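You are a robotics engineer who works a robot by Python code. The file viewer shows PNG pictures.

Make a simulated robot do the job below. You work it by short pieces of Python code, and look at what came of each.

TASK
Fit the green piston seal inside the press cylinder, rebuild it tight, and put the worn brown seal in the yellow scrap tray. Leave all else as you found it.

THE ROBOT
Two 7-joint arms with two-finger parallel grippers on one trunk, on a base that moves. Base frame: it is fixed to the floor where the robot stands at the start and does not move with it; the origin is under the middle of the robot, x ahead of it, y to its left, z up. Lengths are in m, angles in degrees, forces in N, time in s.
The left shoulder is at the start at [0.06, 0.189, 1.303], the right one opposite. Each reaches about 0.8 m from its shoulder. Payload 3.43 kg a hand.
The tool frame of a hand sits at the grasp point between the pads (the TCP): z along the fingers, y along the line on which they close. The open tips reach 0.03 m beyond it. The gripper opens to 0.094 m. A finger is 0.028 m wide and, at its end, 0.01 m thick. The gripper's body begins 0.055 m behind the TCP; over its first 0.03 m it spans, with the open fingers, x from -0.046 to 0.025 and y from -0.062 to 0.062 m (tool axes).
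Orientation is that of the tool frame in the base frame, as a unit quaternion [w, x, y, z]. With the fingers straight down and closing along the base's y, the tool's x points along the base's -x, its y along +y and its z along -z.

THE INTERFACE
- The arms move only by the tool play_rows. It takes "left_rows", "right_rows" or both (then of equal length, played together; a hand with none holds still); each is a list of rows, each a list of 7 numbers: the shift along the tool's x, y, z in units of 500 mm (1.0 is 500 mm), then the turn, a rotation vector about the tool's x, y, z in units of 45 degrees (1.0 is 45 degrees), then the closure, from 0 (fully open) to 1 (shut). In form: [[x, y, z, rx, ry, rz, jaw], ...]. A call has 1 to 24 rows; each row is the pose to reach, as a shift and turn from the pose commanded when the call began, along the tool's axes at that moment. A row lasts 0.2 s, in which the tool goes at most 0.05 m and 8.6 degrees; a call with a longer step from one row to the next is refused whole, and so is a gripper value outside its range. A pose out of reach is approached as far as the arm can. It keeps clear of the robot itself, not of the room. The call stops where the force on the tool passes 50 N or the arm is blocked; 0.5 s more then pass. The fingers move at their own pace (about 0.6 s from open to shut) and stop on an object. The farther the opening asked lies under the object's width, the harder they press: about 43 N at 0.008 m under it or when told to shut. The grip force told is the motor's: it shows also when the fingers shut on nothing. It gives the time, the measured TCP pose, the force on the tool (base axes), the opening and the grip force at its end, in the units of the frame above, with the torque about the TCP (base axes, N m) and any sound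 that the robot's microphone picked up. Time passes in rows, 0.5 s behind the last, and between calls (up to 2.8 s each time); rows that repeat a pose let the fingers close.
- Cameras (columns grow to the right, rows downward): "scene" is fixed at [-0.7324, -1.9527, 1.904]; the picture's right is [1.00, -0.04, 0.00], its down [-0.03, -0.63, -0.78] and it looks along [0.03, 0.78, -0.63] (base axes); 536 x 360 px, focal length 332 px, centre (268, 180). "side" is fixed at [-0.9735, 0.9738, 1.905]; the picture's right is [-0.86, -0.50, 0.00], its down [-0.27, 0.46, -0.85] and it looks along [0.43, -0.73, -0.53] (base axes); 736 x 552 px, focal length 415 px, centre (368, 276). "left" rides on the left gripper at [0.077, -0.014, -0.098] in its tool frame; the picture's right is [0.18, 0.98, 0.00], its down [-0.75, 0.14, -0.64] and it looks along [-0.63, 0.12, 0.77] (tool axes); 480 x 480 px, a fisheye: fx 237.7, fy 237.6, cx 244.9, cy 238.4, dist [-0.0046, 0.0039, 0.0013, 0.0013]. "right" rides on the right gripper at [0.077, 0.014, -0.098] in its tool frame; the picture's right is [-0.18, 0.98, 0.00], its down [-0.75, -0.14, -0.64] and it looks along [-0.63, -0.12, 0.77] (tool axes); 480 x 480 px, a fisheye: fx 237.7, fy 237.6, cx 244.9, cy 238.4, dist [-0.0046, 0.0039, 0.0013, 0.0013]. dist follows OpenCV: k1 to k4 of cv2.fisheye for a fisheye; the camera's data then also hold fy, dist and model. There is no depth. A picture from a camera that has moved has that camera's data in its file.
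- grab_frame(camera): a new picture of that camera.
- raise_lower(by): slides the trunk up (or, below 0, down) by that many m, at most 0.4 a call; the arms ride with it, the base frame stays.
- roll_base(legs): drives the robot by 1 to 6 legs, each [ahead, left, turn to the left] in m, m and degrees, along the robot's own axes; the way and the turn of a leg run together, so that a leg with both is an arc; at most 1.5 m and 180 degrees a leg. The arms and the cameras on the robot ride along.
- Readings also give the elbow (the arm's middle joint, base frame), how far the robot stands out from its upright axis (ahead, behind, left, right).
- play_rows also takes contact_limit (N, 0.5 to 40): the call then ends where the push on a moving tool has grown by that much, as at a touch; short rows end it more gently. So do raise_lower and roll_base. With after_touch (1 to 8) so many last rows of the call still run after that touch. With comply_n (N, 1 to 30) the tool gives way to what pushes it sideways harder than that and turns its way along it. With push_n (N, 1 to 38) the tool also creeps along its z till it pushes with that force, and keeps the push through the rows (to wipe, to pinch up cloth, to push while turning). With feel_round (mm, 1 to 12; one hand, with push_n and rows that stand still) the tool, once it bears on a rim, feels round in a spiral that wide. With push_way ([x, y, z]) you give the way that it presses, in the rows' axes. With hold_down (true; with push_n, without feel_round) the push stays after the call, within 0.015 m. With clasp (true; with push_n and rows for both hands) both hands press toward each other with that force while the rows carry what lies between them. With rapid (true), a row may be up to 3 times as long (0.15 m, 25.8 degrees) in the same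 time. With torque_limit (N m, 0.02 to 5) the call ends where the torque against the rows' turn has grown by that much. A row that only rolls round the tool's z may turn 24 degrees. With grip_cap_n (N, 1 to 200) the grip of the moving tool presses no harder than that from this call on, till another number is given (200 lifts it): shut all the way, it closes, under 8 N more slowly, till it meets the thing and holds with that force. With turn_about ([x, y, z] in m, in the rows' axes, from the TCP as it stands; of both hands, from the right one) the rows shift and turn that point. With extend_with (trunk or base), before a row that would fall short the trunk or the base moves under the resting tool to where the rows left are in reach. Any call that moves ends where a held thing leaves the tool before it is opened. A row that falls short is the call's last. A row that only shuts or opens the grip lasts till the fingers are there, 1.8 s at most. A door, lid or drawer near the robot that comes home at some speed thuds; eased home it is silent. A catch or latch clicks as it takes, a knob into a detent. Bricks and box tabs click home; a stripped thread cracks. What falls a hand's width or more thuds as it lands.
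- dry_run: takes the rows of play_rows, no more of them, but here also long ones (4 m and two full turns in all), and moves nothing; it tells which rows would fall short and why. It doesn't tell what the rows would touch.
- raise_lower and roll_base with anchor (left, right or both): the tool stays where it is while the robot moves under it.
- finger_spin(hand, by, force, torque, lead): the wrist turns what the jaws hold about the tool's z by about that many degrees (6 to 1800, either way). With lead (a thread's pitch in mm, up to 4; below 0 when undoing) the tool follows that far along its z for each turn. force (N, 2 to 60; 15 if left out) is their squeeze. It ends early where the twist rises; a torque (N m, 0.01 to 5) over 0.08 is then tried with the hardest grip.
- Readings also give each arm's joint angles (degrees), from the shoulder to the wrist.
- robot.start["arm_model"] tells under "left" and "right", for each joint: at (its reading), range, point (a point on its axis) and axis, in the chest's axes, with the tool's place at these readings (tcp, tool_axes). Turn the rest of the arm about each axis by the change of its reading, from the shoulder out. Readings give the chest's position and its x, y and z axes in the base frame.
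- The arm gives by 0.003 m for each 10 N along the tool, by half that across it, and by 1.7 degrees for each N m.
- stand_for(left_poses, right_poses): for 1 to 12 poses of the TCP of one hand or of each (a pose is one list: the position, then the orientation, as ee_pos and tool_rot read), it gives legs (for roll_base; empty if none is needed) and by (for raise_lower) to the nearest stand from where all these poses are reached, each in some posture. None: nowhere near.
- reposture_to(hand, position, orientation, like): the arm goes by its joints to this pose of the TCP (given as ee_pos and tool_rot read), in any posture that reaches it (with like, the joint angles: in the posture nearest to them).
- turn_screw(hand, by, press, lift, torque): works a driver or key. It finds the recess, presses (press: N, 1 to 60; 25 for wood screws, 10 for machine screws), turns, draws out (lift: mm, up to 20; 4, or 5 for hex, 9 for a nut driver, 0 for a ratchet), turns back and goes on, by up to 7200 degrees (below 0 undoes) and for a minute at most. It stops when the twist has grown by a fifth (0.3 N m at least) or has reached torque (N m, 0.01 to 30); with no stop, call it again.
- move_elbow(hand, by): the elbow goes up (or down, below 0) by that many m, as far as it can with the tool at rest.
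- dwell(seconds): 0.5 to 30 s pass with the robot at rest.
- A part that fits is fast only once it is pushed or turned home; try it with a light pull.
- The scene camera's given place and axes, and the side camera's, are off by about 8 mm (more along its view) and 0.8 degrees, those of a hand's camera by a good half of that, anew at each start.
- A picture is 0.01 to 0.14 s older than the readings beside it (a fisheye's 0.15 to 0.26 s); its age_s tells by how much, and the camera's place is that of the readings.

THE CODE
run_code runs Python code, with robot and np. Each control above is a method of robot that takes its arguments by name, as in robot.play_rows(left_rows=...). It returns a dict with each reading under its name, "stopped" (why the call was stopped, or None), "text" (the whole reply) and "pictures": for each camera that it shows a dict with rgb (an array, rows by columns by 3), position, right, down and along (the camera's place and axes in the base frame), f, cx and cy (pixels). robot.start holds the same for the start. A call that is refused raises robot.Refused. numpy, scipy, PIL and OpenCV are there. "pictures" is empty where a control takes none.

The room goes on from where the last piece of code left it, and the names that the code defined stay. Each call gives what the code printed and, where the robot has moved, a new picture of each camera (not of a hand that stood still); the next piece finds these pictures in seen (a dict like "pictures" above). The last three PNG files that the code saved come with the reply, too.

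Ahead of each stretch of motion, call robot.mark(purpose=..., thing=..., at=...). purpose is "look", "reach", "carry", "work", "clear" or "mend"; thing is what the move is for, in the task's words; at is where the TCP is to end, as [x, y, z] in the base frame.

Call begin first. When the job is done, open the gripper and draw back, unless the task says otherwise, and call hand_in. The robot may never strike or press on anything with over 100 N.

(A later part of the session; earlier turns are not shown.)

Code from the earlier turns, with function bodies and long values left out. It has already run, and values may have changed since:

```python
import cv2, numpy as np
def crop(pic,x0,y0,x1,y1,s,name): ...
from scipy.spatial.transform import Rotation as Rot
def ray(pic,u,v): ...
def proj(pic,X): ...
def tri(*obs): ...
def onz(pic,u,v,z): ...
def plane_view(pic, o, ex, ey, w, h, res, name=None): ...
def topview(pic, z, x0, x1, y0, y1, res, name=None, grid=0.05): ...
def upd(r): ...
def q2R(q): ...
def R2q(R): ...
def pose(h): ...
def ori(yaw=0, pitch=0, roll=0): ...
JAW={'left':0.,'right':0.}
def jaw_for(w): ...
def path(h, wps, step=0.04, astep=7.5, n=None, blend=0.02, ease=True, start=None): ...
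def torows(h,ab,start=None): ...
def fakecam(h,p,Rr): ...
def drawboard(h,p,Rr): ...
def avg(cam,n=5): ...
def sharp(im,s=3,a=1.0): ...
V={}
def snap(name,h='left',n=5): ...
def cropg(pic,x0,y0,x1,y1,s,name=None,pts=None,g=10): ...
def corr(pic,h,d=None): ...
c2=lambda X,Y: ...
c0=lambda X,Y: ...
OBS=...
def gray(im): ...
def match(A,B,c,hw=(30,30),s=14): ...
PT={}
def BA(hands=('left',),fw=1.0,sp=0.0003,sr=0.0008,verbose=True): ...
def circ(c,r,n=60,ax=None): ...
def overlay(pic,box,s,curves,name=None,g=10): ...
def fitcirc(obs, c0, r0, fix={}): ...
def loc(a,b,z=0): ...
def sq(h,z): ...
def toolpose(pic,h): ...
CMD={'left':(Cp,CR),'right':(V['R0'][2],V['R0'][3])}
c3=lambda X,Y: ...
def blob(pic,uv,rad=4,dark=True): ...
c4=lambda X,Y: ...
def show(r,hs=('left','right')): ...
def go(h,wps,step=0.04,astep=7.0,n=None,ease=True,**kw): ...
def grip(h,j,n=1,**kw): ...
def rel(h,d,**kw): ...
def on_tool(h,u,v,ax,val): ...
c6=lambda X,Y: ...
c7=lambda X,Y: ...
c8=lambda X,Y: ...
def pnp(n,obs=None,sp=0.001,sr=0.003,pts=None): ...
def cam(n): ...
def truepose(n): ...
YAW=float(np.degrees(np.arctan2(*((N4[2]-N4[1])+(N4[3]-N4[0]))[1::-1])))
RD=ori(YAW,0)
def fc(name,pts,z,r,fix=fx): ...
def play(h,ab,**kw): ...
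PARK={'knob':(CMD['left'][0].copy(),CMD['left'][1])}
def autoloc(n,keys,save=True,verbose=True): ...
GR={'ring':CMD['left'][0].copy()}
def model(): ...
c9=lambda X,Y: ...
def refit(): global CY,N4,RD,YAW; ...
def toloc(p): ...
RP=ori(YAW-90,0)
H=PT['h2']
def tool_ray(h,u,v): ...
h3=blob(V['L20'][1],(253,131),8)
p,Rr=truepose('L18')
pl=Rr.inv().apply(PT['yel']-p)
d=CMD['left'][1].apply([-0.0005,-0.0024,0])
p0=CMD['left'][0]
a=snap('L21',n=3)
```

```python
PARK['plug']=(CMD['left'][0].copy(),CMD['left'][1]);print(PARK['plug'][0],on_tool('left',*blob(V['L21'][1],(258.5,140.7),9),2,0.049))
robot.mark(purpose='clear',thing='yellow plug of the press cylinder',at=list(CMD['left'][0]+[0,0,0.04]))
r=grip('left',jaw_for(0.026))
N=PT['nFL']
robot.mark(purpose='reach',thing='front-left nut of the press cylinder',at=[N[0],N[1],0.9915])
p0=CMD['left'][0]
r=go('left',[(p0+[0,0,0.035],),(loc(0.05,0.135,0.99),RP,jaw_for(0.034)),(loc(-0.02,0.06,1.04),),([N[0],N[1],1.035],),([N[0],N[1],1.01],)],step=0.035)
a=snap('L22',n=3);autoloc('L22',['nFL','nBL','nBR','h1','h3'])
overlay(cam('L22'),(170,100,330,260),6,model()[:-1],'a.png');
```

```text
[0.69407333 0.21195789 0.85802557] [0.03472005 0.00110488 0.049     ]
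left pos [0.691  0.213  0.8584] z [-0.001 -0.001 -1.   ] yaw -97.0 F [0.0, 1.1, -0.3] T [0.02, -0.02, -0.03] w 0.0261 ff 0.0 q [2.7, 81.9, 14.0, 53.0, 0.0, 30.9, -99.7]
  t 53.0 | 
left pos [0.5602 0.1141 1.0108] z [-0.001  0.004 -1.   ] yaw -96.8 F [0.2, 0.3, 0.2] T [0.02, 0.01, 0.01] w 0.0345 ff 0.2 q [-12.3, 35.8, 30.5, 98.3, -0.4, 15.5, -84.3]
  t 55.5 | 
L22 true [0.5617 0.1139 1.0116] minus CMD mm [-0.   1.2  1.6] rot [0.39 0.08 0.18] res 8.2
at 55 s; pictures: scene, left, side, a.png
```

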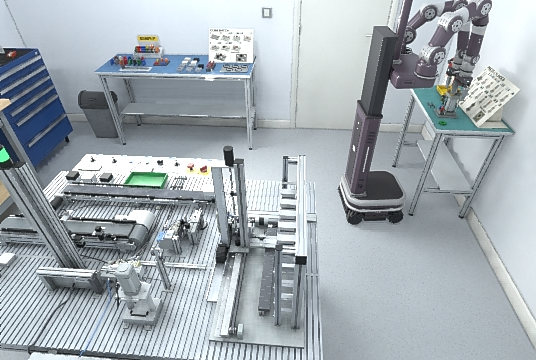

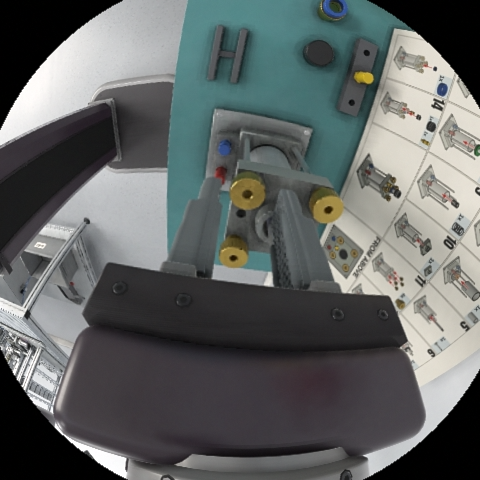

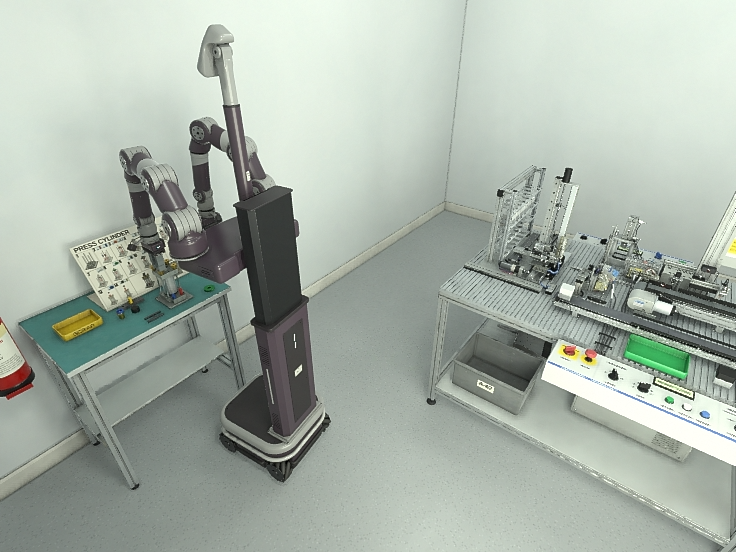

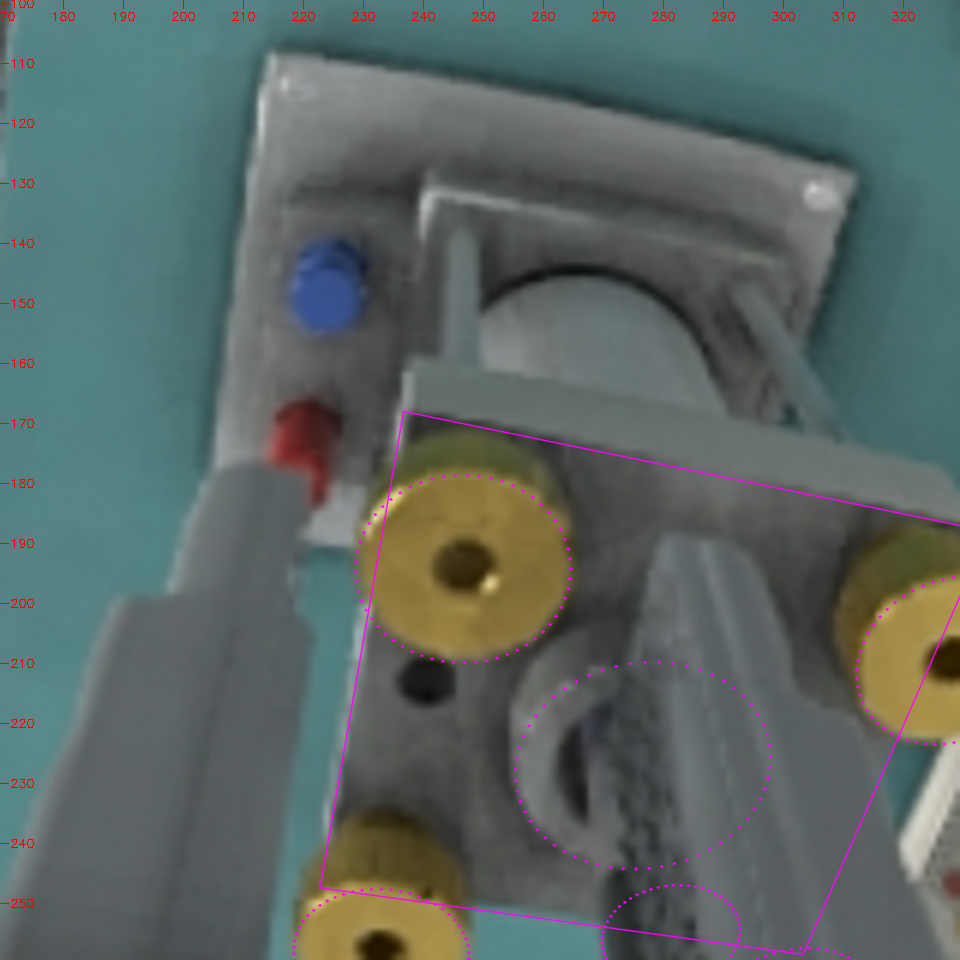

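```python
del OBS['nBR']['L22']
p,Rr=autoloc('L22',['nFL','nBL','nFR','h1','h3'])
def anchor(h,p,Rr=None,w=1.0,wr=0.5):
    c,cR=CMD[h]; 
    CMD[h]=(c+w*(p-c), cR if Rr is None else Rot.from_rotvec(wr*(Rr*cR.inv()).as_rotvec())*cR)
anchor('left',p,Rr)
r=go('left',[([N[0],N[1],1.002],RP),([N[0],N[1],0.9915],RP)],step=0.008)
a=snap('L23',n=3);autoloc('L23',['nFL','nBL','nFR','h1','h3'])
overlay(cam('L23'),(170,140,350,300),5,model()[:-1],'a.png');
```

```text
L22 true [0.5617 0.1143 1.0123] minus CMD mm [-0.1  1.6  2.3] rot [0.24 0.09 0.22] res 0.17
left pos [0.5614 0.1114 0.9919] z [ 0.  0. -1.] yaw -96.8 F [-1.0, -1.1, 3.2] T [-0.08, -0.07, -0.02] w 0.0345 ff 0.1 q [-12.6, 38.8, 31.2, 96.3, -0.2, 13.6, -84.2]
  t 56.4 | 
L23 true [0.5612 0.113  0.9938] minus CMD mm [-0.6  0.2  2.3] rot [0.11 0.04 0.19] res 0.22
at 56 s; pictures: scene, left, side, a.png
```

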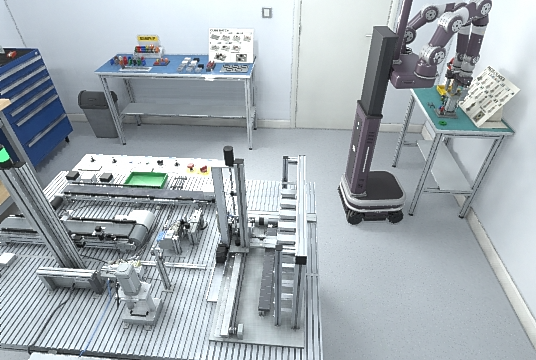

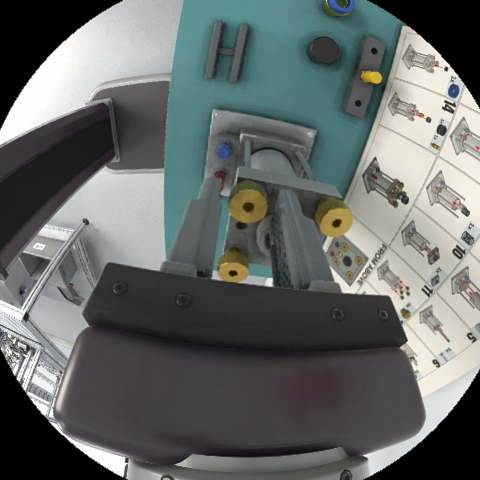

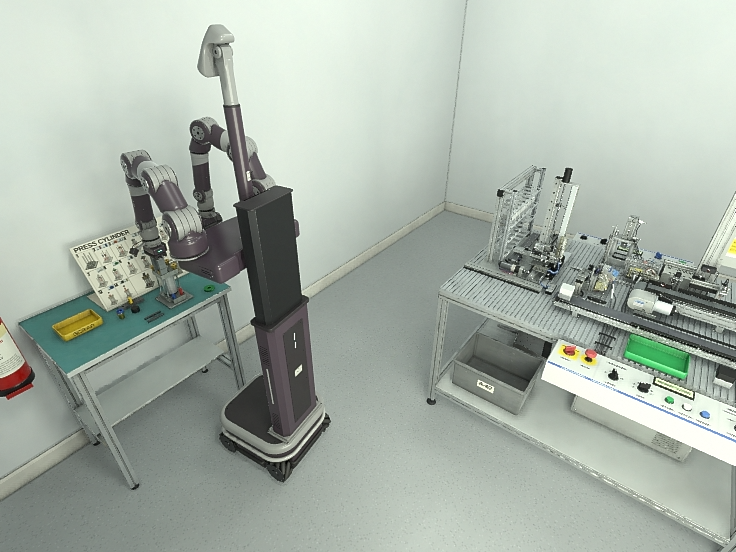

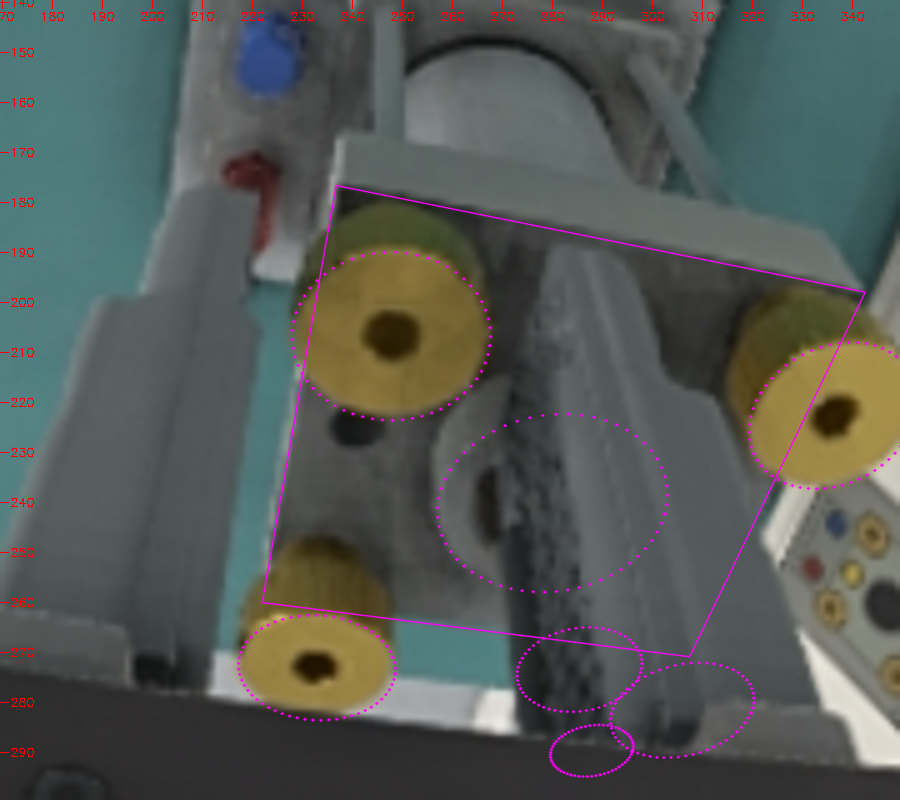

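```python
r=upd(robot.dwell(seconds=0.8));show(r,('left',));print(r['text'])
```

```text
left pos [0.5615 0.1117 0.9917] z [ 0.006 -0.    -1.   ] yaw -97.4 F [-0.6, 1.4, 5.6] T [-0.04, -0.09, 0.0] w 0.0345 ff 0.0 q [-12.5, 38.8, 31.3, 96.3, 0.0, 13.2, -85.0]
  t 57.2 | 
time_s: 57.2
left_ee_pos: [0.5615, 0.1117, 0.9917]
left_tool_rot: [0.002, 0.751, 0.66, 0.002]
left_wrist_force: [-0.6, 1.4, 5.6]
left_mean force: [-0.96, 1.0, 4.52]
left_wrist_torque: [-0.04, -0.09, 0.0]
left_gripper_width: 0.0345
left_finger_force: 0.0
left_joint angles: [-12.5, 38.8, 31.3, 96.3, 0.0, 13.2, -85.0]
left_elbow: [0.464, 0.1316, 1.4495]
right_ee_pos: [0.4768, -0.1197, 1.0535]
right_tool_rot: [-0.001, -0.001, 1.0, 0.0]
right_wrist_force: [1.1, 0.8, -0.9]
right_mean force: [0.16, 0.17, 0.2]
right_wrist_torque: [-0.01, -0.01, 0.01]
right_gripper_width: 0.094
right_finger_force: 0.0
right_joint angles: [-14.3, 20.1, 34.1, 117.7, -0.1, 8.2, 14.4]
right_elbow: [0.4061, -0.1356, 1.5203]
trunk travel left (down, up): [-0.879, 0.111]
robot x, y, heading: [0.1471, -0.0013, 0.2]
stands out: [0.462, 0.246, 0.267, 0.268]
chest position: [0.1507, 0.0007, 1.3064]
chest axes: [[1.0, 0.0016, -0.0011], [-0.0016, 1.0, -0.0001], [0.0011, 0.0001, 1.0]]
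at 57 s; pictures: scene, side
```

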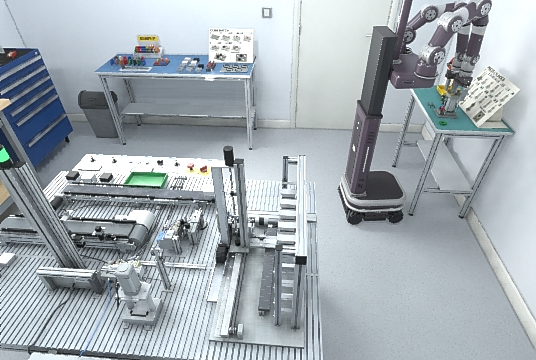

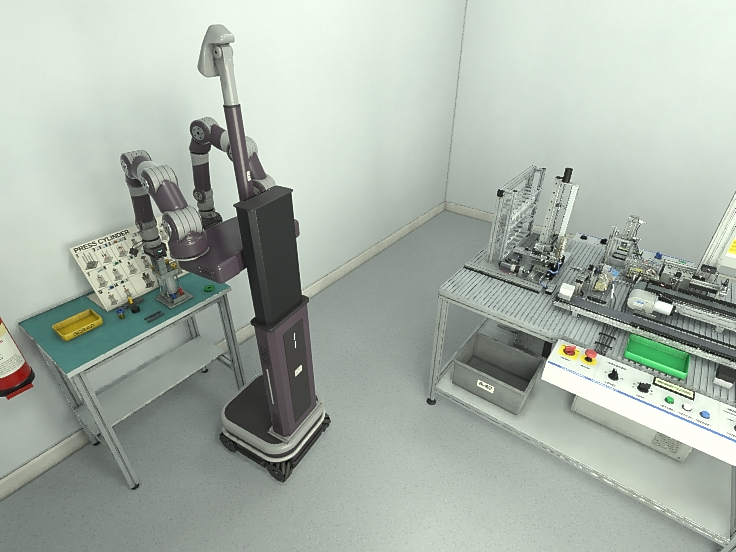

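```python
r=rel('left',[0.0005,-0.0002,0.0029],n=1)
a=snap('L24',n=3);p,Rr=autoloc('L24',['nFL','nBL','nFR','h1','h3'])
GR['nut']=CMD['left'][0].copy()
robot.mark(purpose='work',thing='front-left nut of the press cylinder',at=[N[0],N[1],0.996])
r=upd(robot.finger_spin(hand='left',by=-360,force=20,torque=0.6,lead=-1.0));show(r,('left',));print(r['text'][-900:])
a=snap('L25',n=3);autoloc('L25',['nBL','nFR','h1','h3'],save=False)
overlay(cam('L25'),(150,120,350,300),5,model()[:-1],'a.png');
```

```text
left pos [0.56   0.1101 0.9922] z [ 0.003 -0.    -1.   ] yaw -97.4 F [0.5, 0.9, 0.0] T [-0.02, 0.03, -0.04] w 0.0343 ff 0.2 q [-12.7, 38.6, 31.2, 96.4, -0.2, 13.6, -84.6]
  t 57.9 | 
L24 true [0.5622 0.1123 0.9908] minus CMD mm [-0.1 -0.2 -3.6] rot [ 0.18 -0.13 -0.29] res 0.31
left pos [0.5597 0.1127 0.9949] z [ 0.002  0.001 -1.   ] yaw 82.8 F [0.1, -0.6, -0.3] T [0.0, 0.03, 0.01] w 0.0372 ff 0.1 q [-12.3, 36.3, 35.2, 93.8, -0.3, 14.7, 95.3]
  t 79.3 | fingers rolled: -360.0 ; strokes: 3
]
left_wrist_force: [0.1, -0.6, -0.3]
left_mean force: [-0.17, -0.2, -0.08]
left_wrist_torque: [0.0, 0.03, 0.01]
left_gripper_width: 0.0372
left_finger_force: 0.1
left_joint angles: [-12.3, 36.3, 35.2, 93.8, -0.3, 14.7, 95.3]
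left_elbow: [0.4589, 0.1315, 1.451]
right_ee_pos: [0.4777, -0.1207, 1.0529]
right_tool_rot: [-0.001, -0.001, 1.0, 0.0]
right_wrist_force: [-1.0, -0.2, -0.5]
right_mean force: [-0.1, -0.21, 0.23]
right_wrist_torque: [-0.02, 0.04, -0.01]
right_gripper_width: 0.094
right_finger_force: 0.0
right_joint angles: [-14.3, 20.0, 34.1, 117.8, -0.2, 8.2, 14.5]
right_elbow: [0.4061, -0.1356, 1.5203]
trunk travel left (down, up): [-0.879, 0.111]
robot x, y, heading: [0.1471, -0.0013, 0.2]
stands out: [0.463, 0.246, 0.267, 0.269]
chest position: [0.1518, -0.0008, 1.3066]
chest axes: [[1.0, 0.0016, -0.0016], [-0.0016, 1.0, 0.0], [0.0016, 0.0, 1.0]]
fingers rolled: -360.0
strokes: 3
L25 true [0.562  0.1124 0.9937] minus CMD mm [-0.2 -0.2 -0.7] rot [ -0.33   0.38 179.84] res 2.46
at 79 s; pictures: scene, left, side, a.png
```

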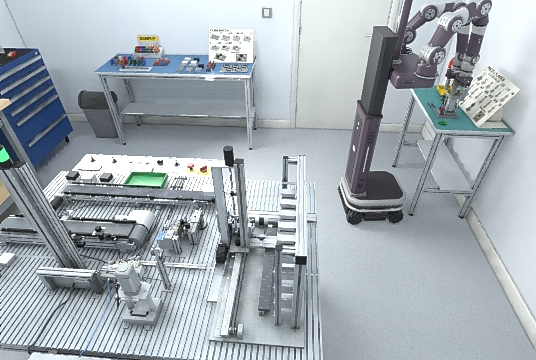

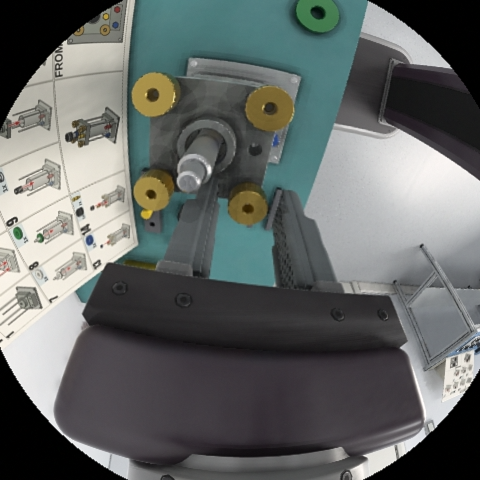

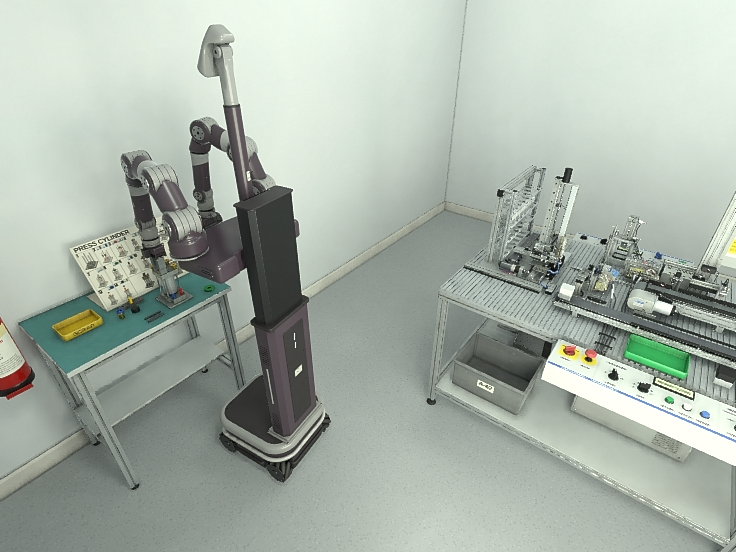

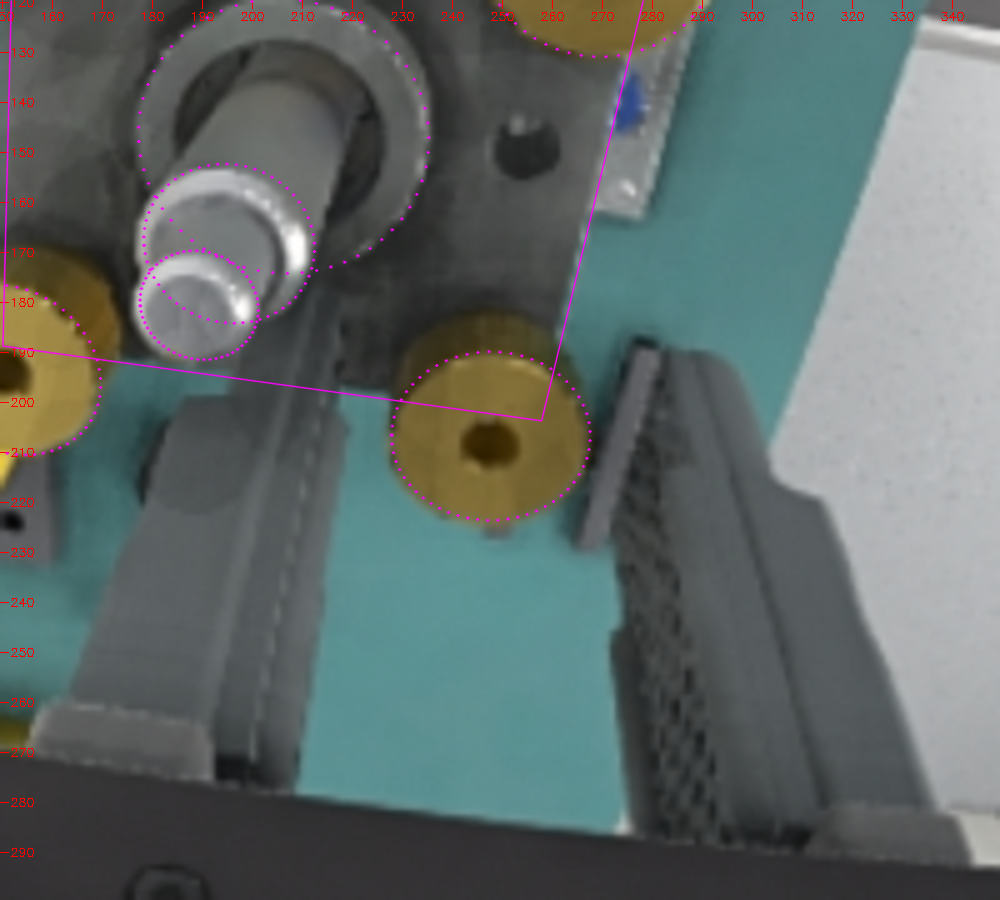

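```python
def avg(cam_,n=3,skip=4):
    for i in range(skip): robot.grab_frame(camera=cam_)
    ps=[robot.grab_frame(camera=cam_)['pictures'][cam_] for i in range(n)]
    d=dict(ps[-1]); d['rgb']=np.mean([p['rgb'].astype(float) for p in ps],0).round().astype(np.uint8); return d
for n_ in('L10','L11','L13','L14','L17','L18','L22','L23','L24'):
    for k_ in OBS: OBS[k_].pop(n_,None) if n_ in('L11','L22','L23','L24','L17') else None
a=snap('L25',n=3);p,Rr=autoloc('L25',['nBL','nFR','nBR','seal'])
hole=blob(a,(247.5,208.3),7);print(hole)
o_,d=ray(cam('L25'),*hole);N=PT['nFL'];t=((N-o_)[:2]@d[:2])/(d[:2]@d[:2]);print(o_+t*d,N)
PH=onz(cam('L25'),*blob(a,(254.5,149.5),9),0.947);print('plug hole',PH,toloc(PH))
overlay(cam('L25'),(120,60,310,240),5,model()[:-1],'a.png');
```

```text
L25 true [0.562  0.1123 0.9937] minus CMD mm [-0.3 -0.3 -0.7] rot [-3.100e-01  7.000e-02  1.799e+02] res 0.17
(np.float64(247.58455344070276), np.float64(208.3759150805271))
[0.56159803 0.11270896 0.97002806] [0.56178628 0.11272151 0.9682912 ]
plug hole [0.55874031 0.08346256 0.947     ] [-2.93465255e-02  7.34304333e-04  9.47000000e-01]
at 79 s; pictures: a.png
```

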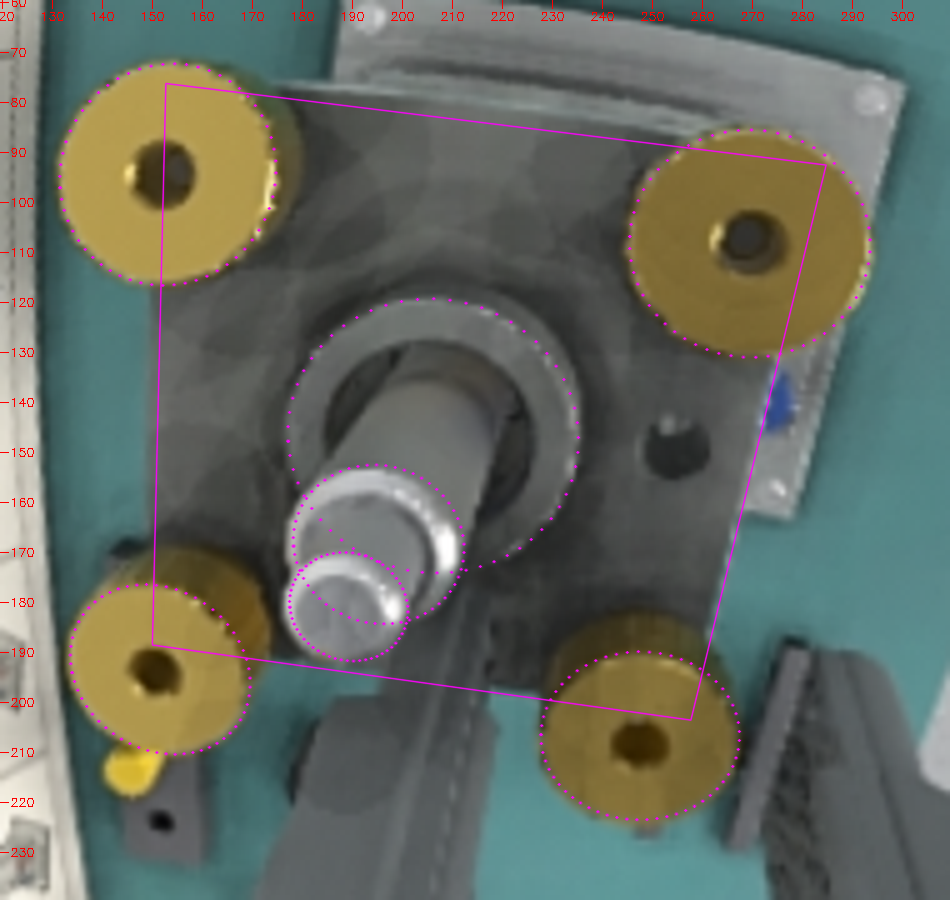

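```python
r=upd(robot.finger_spin(hand='left',by=-1800,force=20,torque=0.6,lead=-1.25));show(r,('left',))
a=snap('L26',n=3);cropg(a,150,120,350,300,5,'a.png');
```

```text
left pos [0.5609 0.1144 0.9979] z [-0.015  0.    -1.   ] yaw 133.1 F [-0.2, -0.4, -0.1] T [0.0, 0.02, -0.01] w 0.0372 ff 0.1 q [-12.0, 33.2, 40.1, 89.9, 0.5, 17.6, 144.4]
  t 145.4 | fingers rolled: -950.0 ; strokes: 6
at 145 s; pictures: scene, left, side, a.png
```

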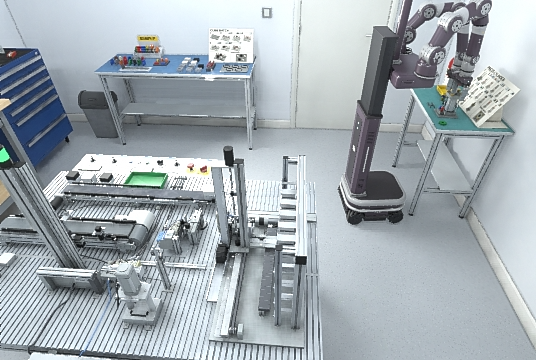

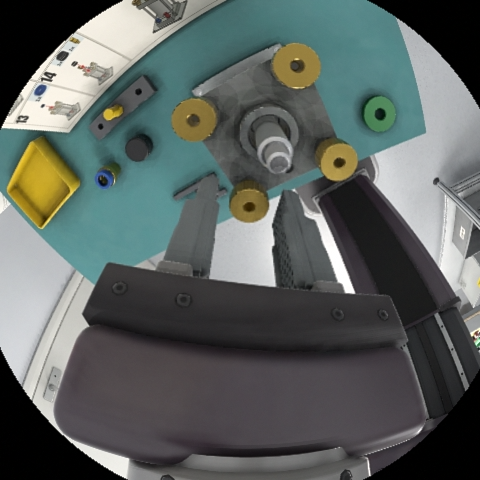

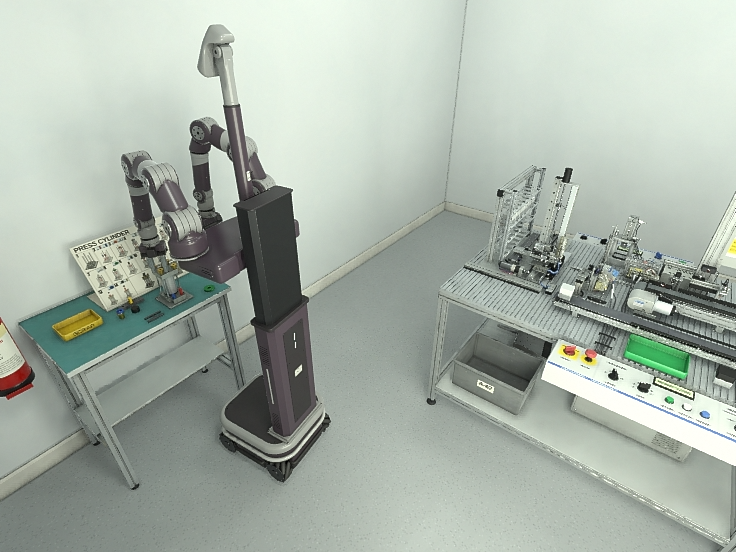

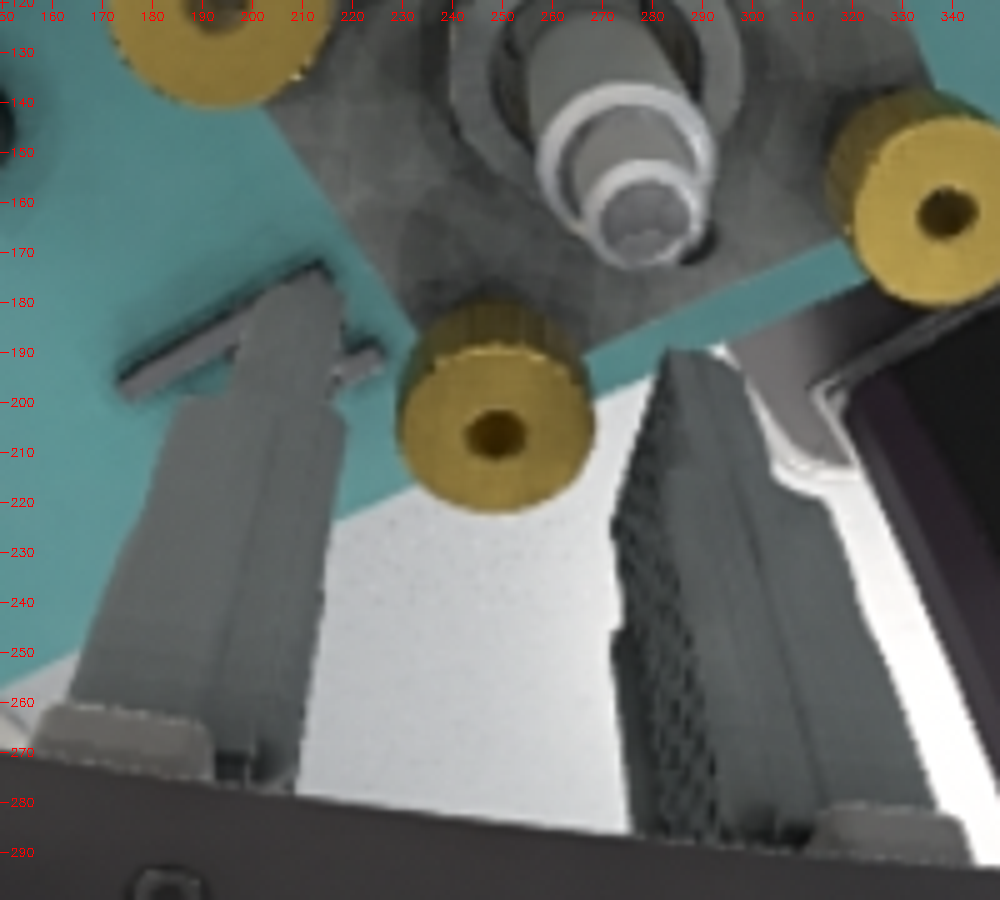

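```python
print(r['text'][-300:], r['stopped'])
CMD['left']=pose('left');JAW['left']=jaw_for(0.0372)
p,Rr=autoloc('L26',['nBL','nFR','nBR','seal','h1','h3'])
def nutz(n,N,g=None):
    hole=blob(V[n][1],g or (248,206),7);o_,d=ray(cam(n),*hole);t=((N-o_)[:2]@d[:2])/(d[:2]@d[:2]);return o_+t*d
print(nutz('L26',PT['nFL']),PT['nFL'],Rr.apply([0,0,1]))
```

```text
0.1356, 1.5203]
trunk travel left (down, up): [-0.879, 0.111]
robot x, y, heading: [0.1471, -0.0013, 0.2]
stands out: [0.503, 0.246, 0.267, 0.269]
chest position: [0.1518, -0.0008, 1.3066]
chest axes: [[1.0, 0.0016, -0.0016], [-0.0016, 1.0, 0.0], [0.0016, 0.0, 1.0]]
fingers rolled: -950.0
strokes: 6 None
L26 true [0.5626 0.114  0.997 ] minus CMD mm [ 1.7 -0.4 -0.9] rot [-0.17 -0.31 -0.02] res 0.49
[0.56181746 0.11276715 0.97237041] [0.56178628 0.11272151 0.9682912 ] [-0.00981433 -0.00284298 -0.9999478 ]
at 145 s; pictures: none, as the robot has not moved
```

```python
import time
t0=time.time()
r=upd(robot.finger_spin(hand='left',by=-1800,force=20,torque=0.6,lead=-1.0));show(r,('left',));print(time.time()-t0)
CMD['left']=pose('left')
a=snap('L27',n=3);cropg(a,150,120,350,300,5,'a.png');
```

```text
left pos [0.5618 0.1115 1.0034] z [-0.014 -0.003 -1.   ] yaw 133.3 F [0.1, -0.5, -0.6] T [0.0, -0.02, 0.01] w 0.0233 ff 21.0 q [-12.3, 32.9, 39.2, 90.5, 0.9, 18.2, 144.6]
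  t 161.7 | fingers rolled: -180.0 ; strokes: 2 ; stopped: it has come off its thread and is still held
23.274962902069092
at 162 s; pictures: scene, left, side, a.png
```

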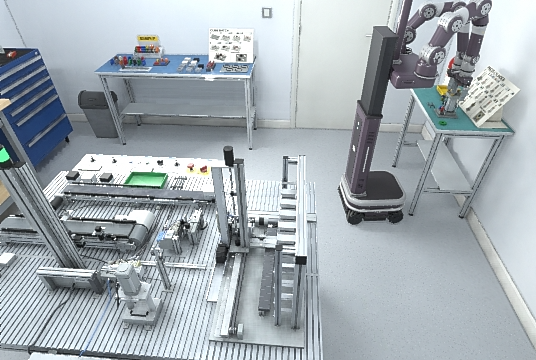

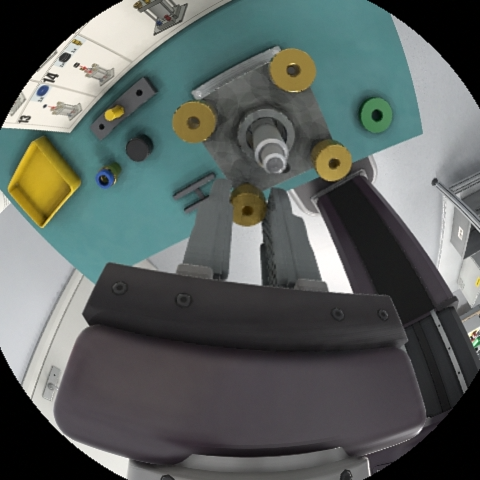

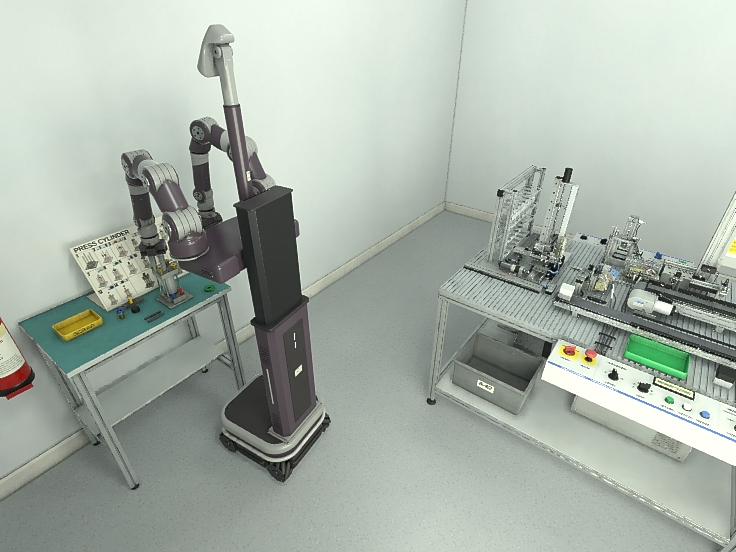

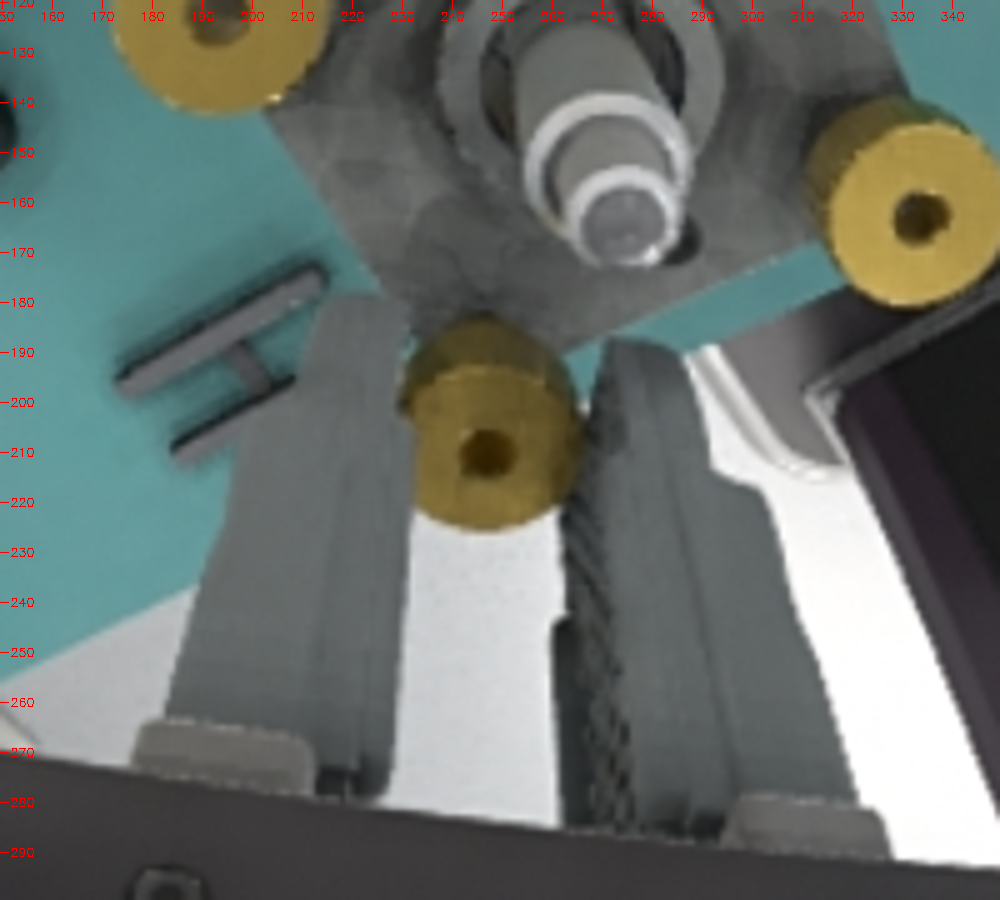

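```python
JAW['left']=1.0
p,Rr=autoloc('L27',['nBL','nFR','nBR','seal','h1','h3']);CMD['left']=(p,Rr)
NS={'nFL':loc(-0.012,0.135),'nBR':loc(-0.012,0.185),'nFR':loc(-0.012,0.235),'nBL':loc(-0.012,0.285)}
def yawof(Rr): y=Rr.apply([0,1,0]);return float(np.degrees(np.arctan2(-y[0],y[1])))
S_=NS['nFL']
robot.mark(purpose='carry',thing='front-left nut of the press cylinder',at=[S_[0],S_[1],0.839])
r=go('left',[(p+[0,0,0.024],ori(yawof(Rr)))],step=0.012,grip_cap_n=20)
a=snap('L28',n=3);autoloc('L28',['nBL','nFR','nBR','seal','h1','h3']);cropg(a,150,100,350,280,5,'a.png');
r=go('left',[(loc(-0.025,0.075,1.035),ori(95)),(loc(-0.014,0.14,1.02),ori(45)),([S_[0],S_[1],0.93],ori(YAW)),([S_[0],S_[1],0.851],)],step=0.04,astep=8)
if not r['stopped']: r=rel('left',[0,0,-0.018],n=6,ease=False,contact_limit=2.5)
a=snap('L29',n=3);cropg(a,150,100,350,280,5,'b.png');
```

```text
L27 true [0.5637 0.1115 1.0016] minus CMD mm [ 1.9  0.  -1.8] rot [-0.08 -0.18 -0.  ] res 0.63
left pos [0.5615 0.1109 1.0263] z [-0.004  0.006 -1.   ] yaw 133.2 F [0.0, 0.1, -0.3] T [0.03, 0.0, -0.01] w 0.0233 ff 20.6 q [-12.6, 28.8, 38.3, 93.1, -0.8, 20.0, 146.5]
  t 162.8 | 
L28 true [0.5635 0.1117 1.0232] minus CMD mm [-0.2  0.2 -2.4] rot [-0.21  0.05 -0.02] res 0.54
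left pos [0.5879 0.217  0.8539] z [-0.002  0.002 -1.   ] yaw -7.0 F [-0.2, 0.5, -0.6] T [0.03, -0.03, 0.01] w 0.0233 ff 20.6 q [3.9, 62.8, 37.3, 68.6, -0.7, 11.3, -10.3]
  t 167.5 | 
left pos [0.5895 0.2163 0.8436] z [-0.004  0.002 -1.   ] yaw -7.0 F [0.5, 0.3, 0.5] T [0.0, 0.04, 0.01] w 0.0233 ff 20.7 q [3.8, 64.9, 36.8, 66.8, -0.7, 11.5, -10.2]
  t 168.9 | stopped in row 5 (left hand): the force on the tool changed by as much as was asked; the commanded pose now lies on the row's line, as far along as the tool got
at 169 s; pictures: scene, left, side, a.png, b.png
```

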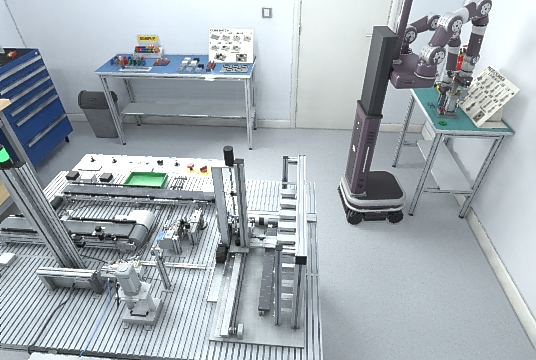

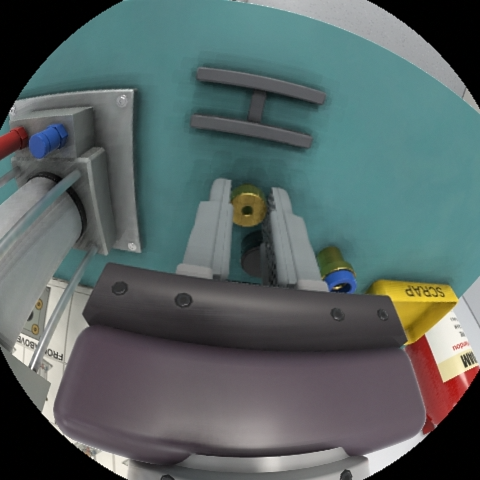

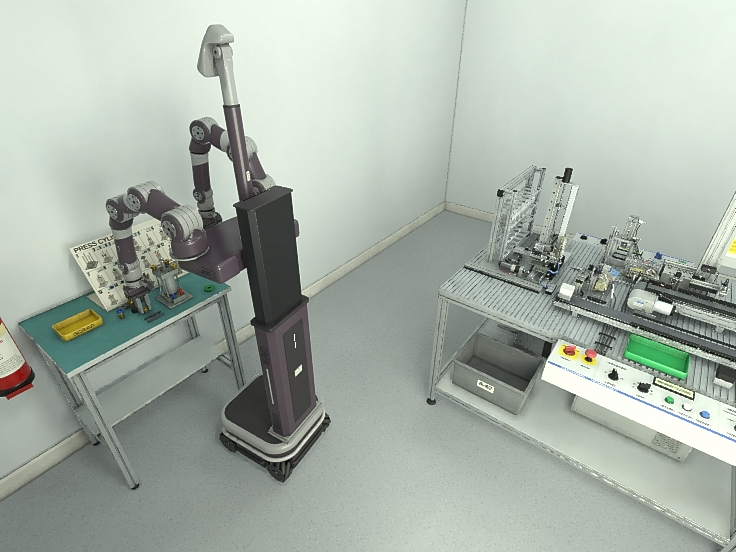

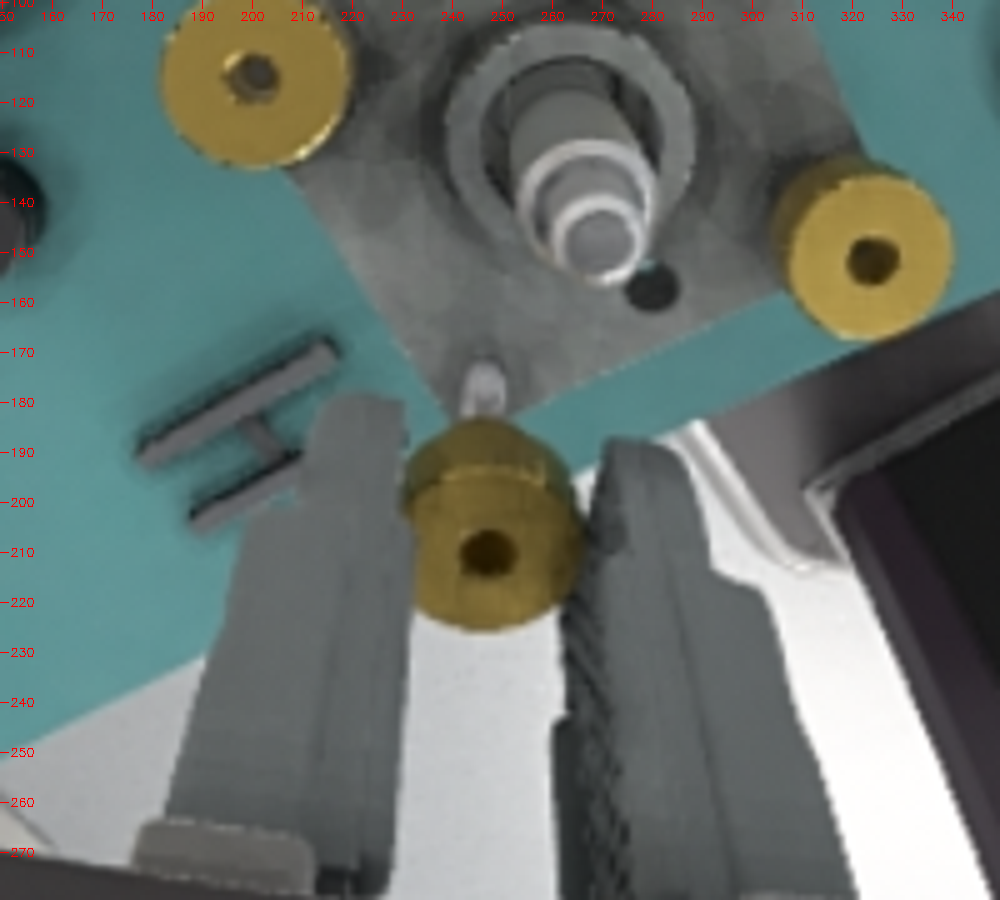

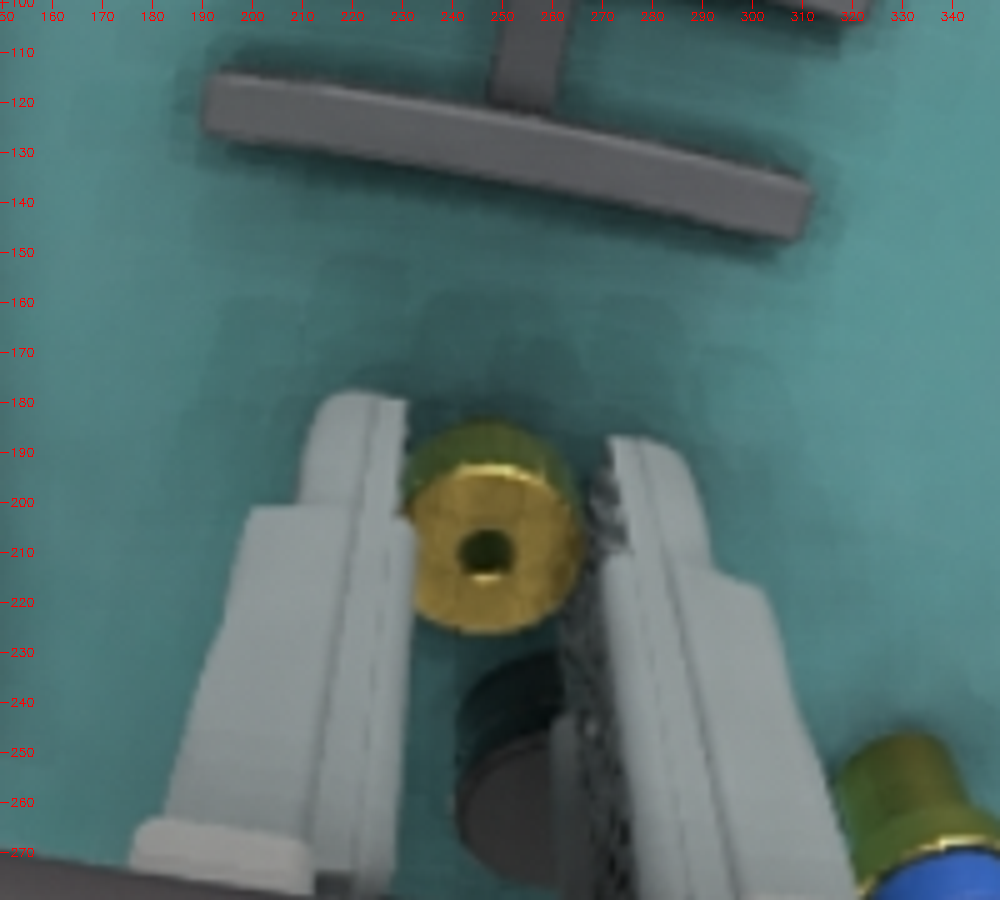

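```python
PARK['nFL']=(np.array([0.5893,0.2165,0.8436]),RD)
anchor('left',(toolpose(V['L29'][1],'left')[0]+pose('left')[0])/2,pose('left')[1])
robot.mark(purpose='clear',thing='front-left nut of the press cylinder',at=list(CMD['left'][0]+[0,0,0.04]))
r=grip('left',jaw_for(0.034))
N=PT['nBR'];RN=ori(-52)
robot.mark(purpose='reach',thing='rear-right nut of the press cylinder',at=[N[0],N[1],0.9935])
p0=CMD['left'][0]
r=go('left',[(p0+[0,0,0.05],RD),(loc(-0.005,0.125,1.0),),(loc(0.015,0.06,1.055),ori(-25)),([N[0],N[1],1.052],RN),([N[0],N[1],1.015],)],step=0.04)
fr=[robot.grab_frame(camera='left') for i in range(8)]
print([round(float(np.abs(f['pictures']['left']['rgb'].astype(float)-fr[-1]['pictures']['left']['rgb']).mean()),2) for f in fr],[f['pictures']['left']['age_s'] for f in fr],[np.round(f['pictures']['left']['position'],4) for f in fr])
a=snap('L30',n=3);autoloc('L30',['nBL','nFR','nBR','h1','h3'])
overlay(cam('L30'),(130,80,350,280),4,model()[:-1],'a.png');
```

```text
left pos [0.5894 0.2166 0.8436] z [-0.004  0.002 -1.   ] yaw -7.0 F [0.7, 0.0, -1.1] T [0.01, 0.03, 0.01] w 0.0339 ff 0.1 q [3.9, 64.9, 36.7, 66.8, -0.6, 11.5, -10.3]
  t 169.4 | 
left pos [0.6156 0.0443 1.0161] z [-0.003  0.004 -1.   ] yaw -52.0 F [0.4, 0.0, -0.5] T [-0.03, 0.01, 0.0] w 0.0339 ff 0.0 q [-19.8, 41.7, 30.8, 78.0, -0.5, 29.7, -31.9]
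  t 172.5 | 
[0.84, 12.97, 7.41, 12.71, 22.74, 9.74, 18.24, 0.0] [0.248, 0.248, 0.248, 0.248, 0.248, 0.248, 0.248, 0.248] [array([0.5581, 0.0959, 1.1148]), array([0.5581, 0.0959, 1.1148]), array([0.5581, 0.0959, 1.1148]), array([0.5581, 0.0959, 1.1148]), array([0.5581, 0.0959, 1.1148]), array([0.5581, 0.0959, 1.1148]), array([0.5581, 0.0959, 1.1148]), array([0.5581, 0.0959, 1.1148])]
L30 true [0.6171 0.0437 1.0186] minus CMD mm [ 3.3 -1.9  3.6] rot [0.22 0.26 0.06] res 0.25
at 172 s; pictures: scene, left, side, a.png
```

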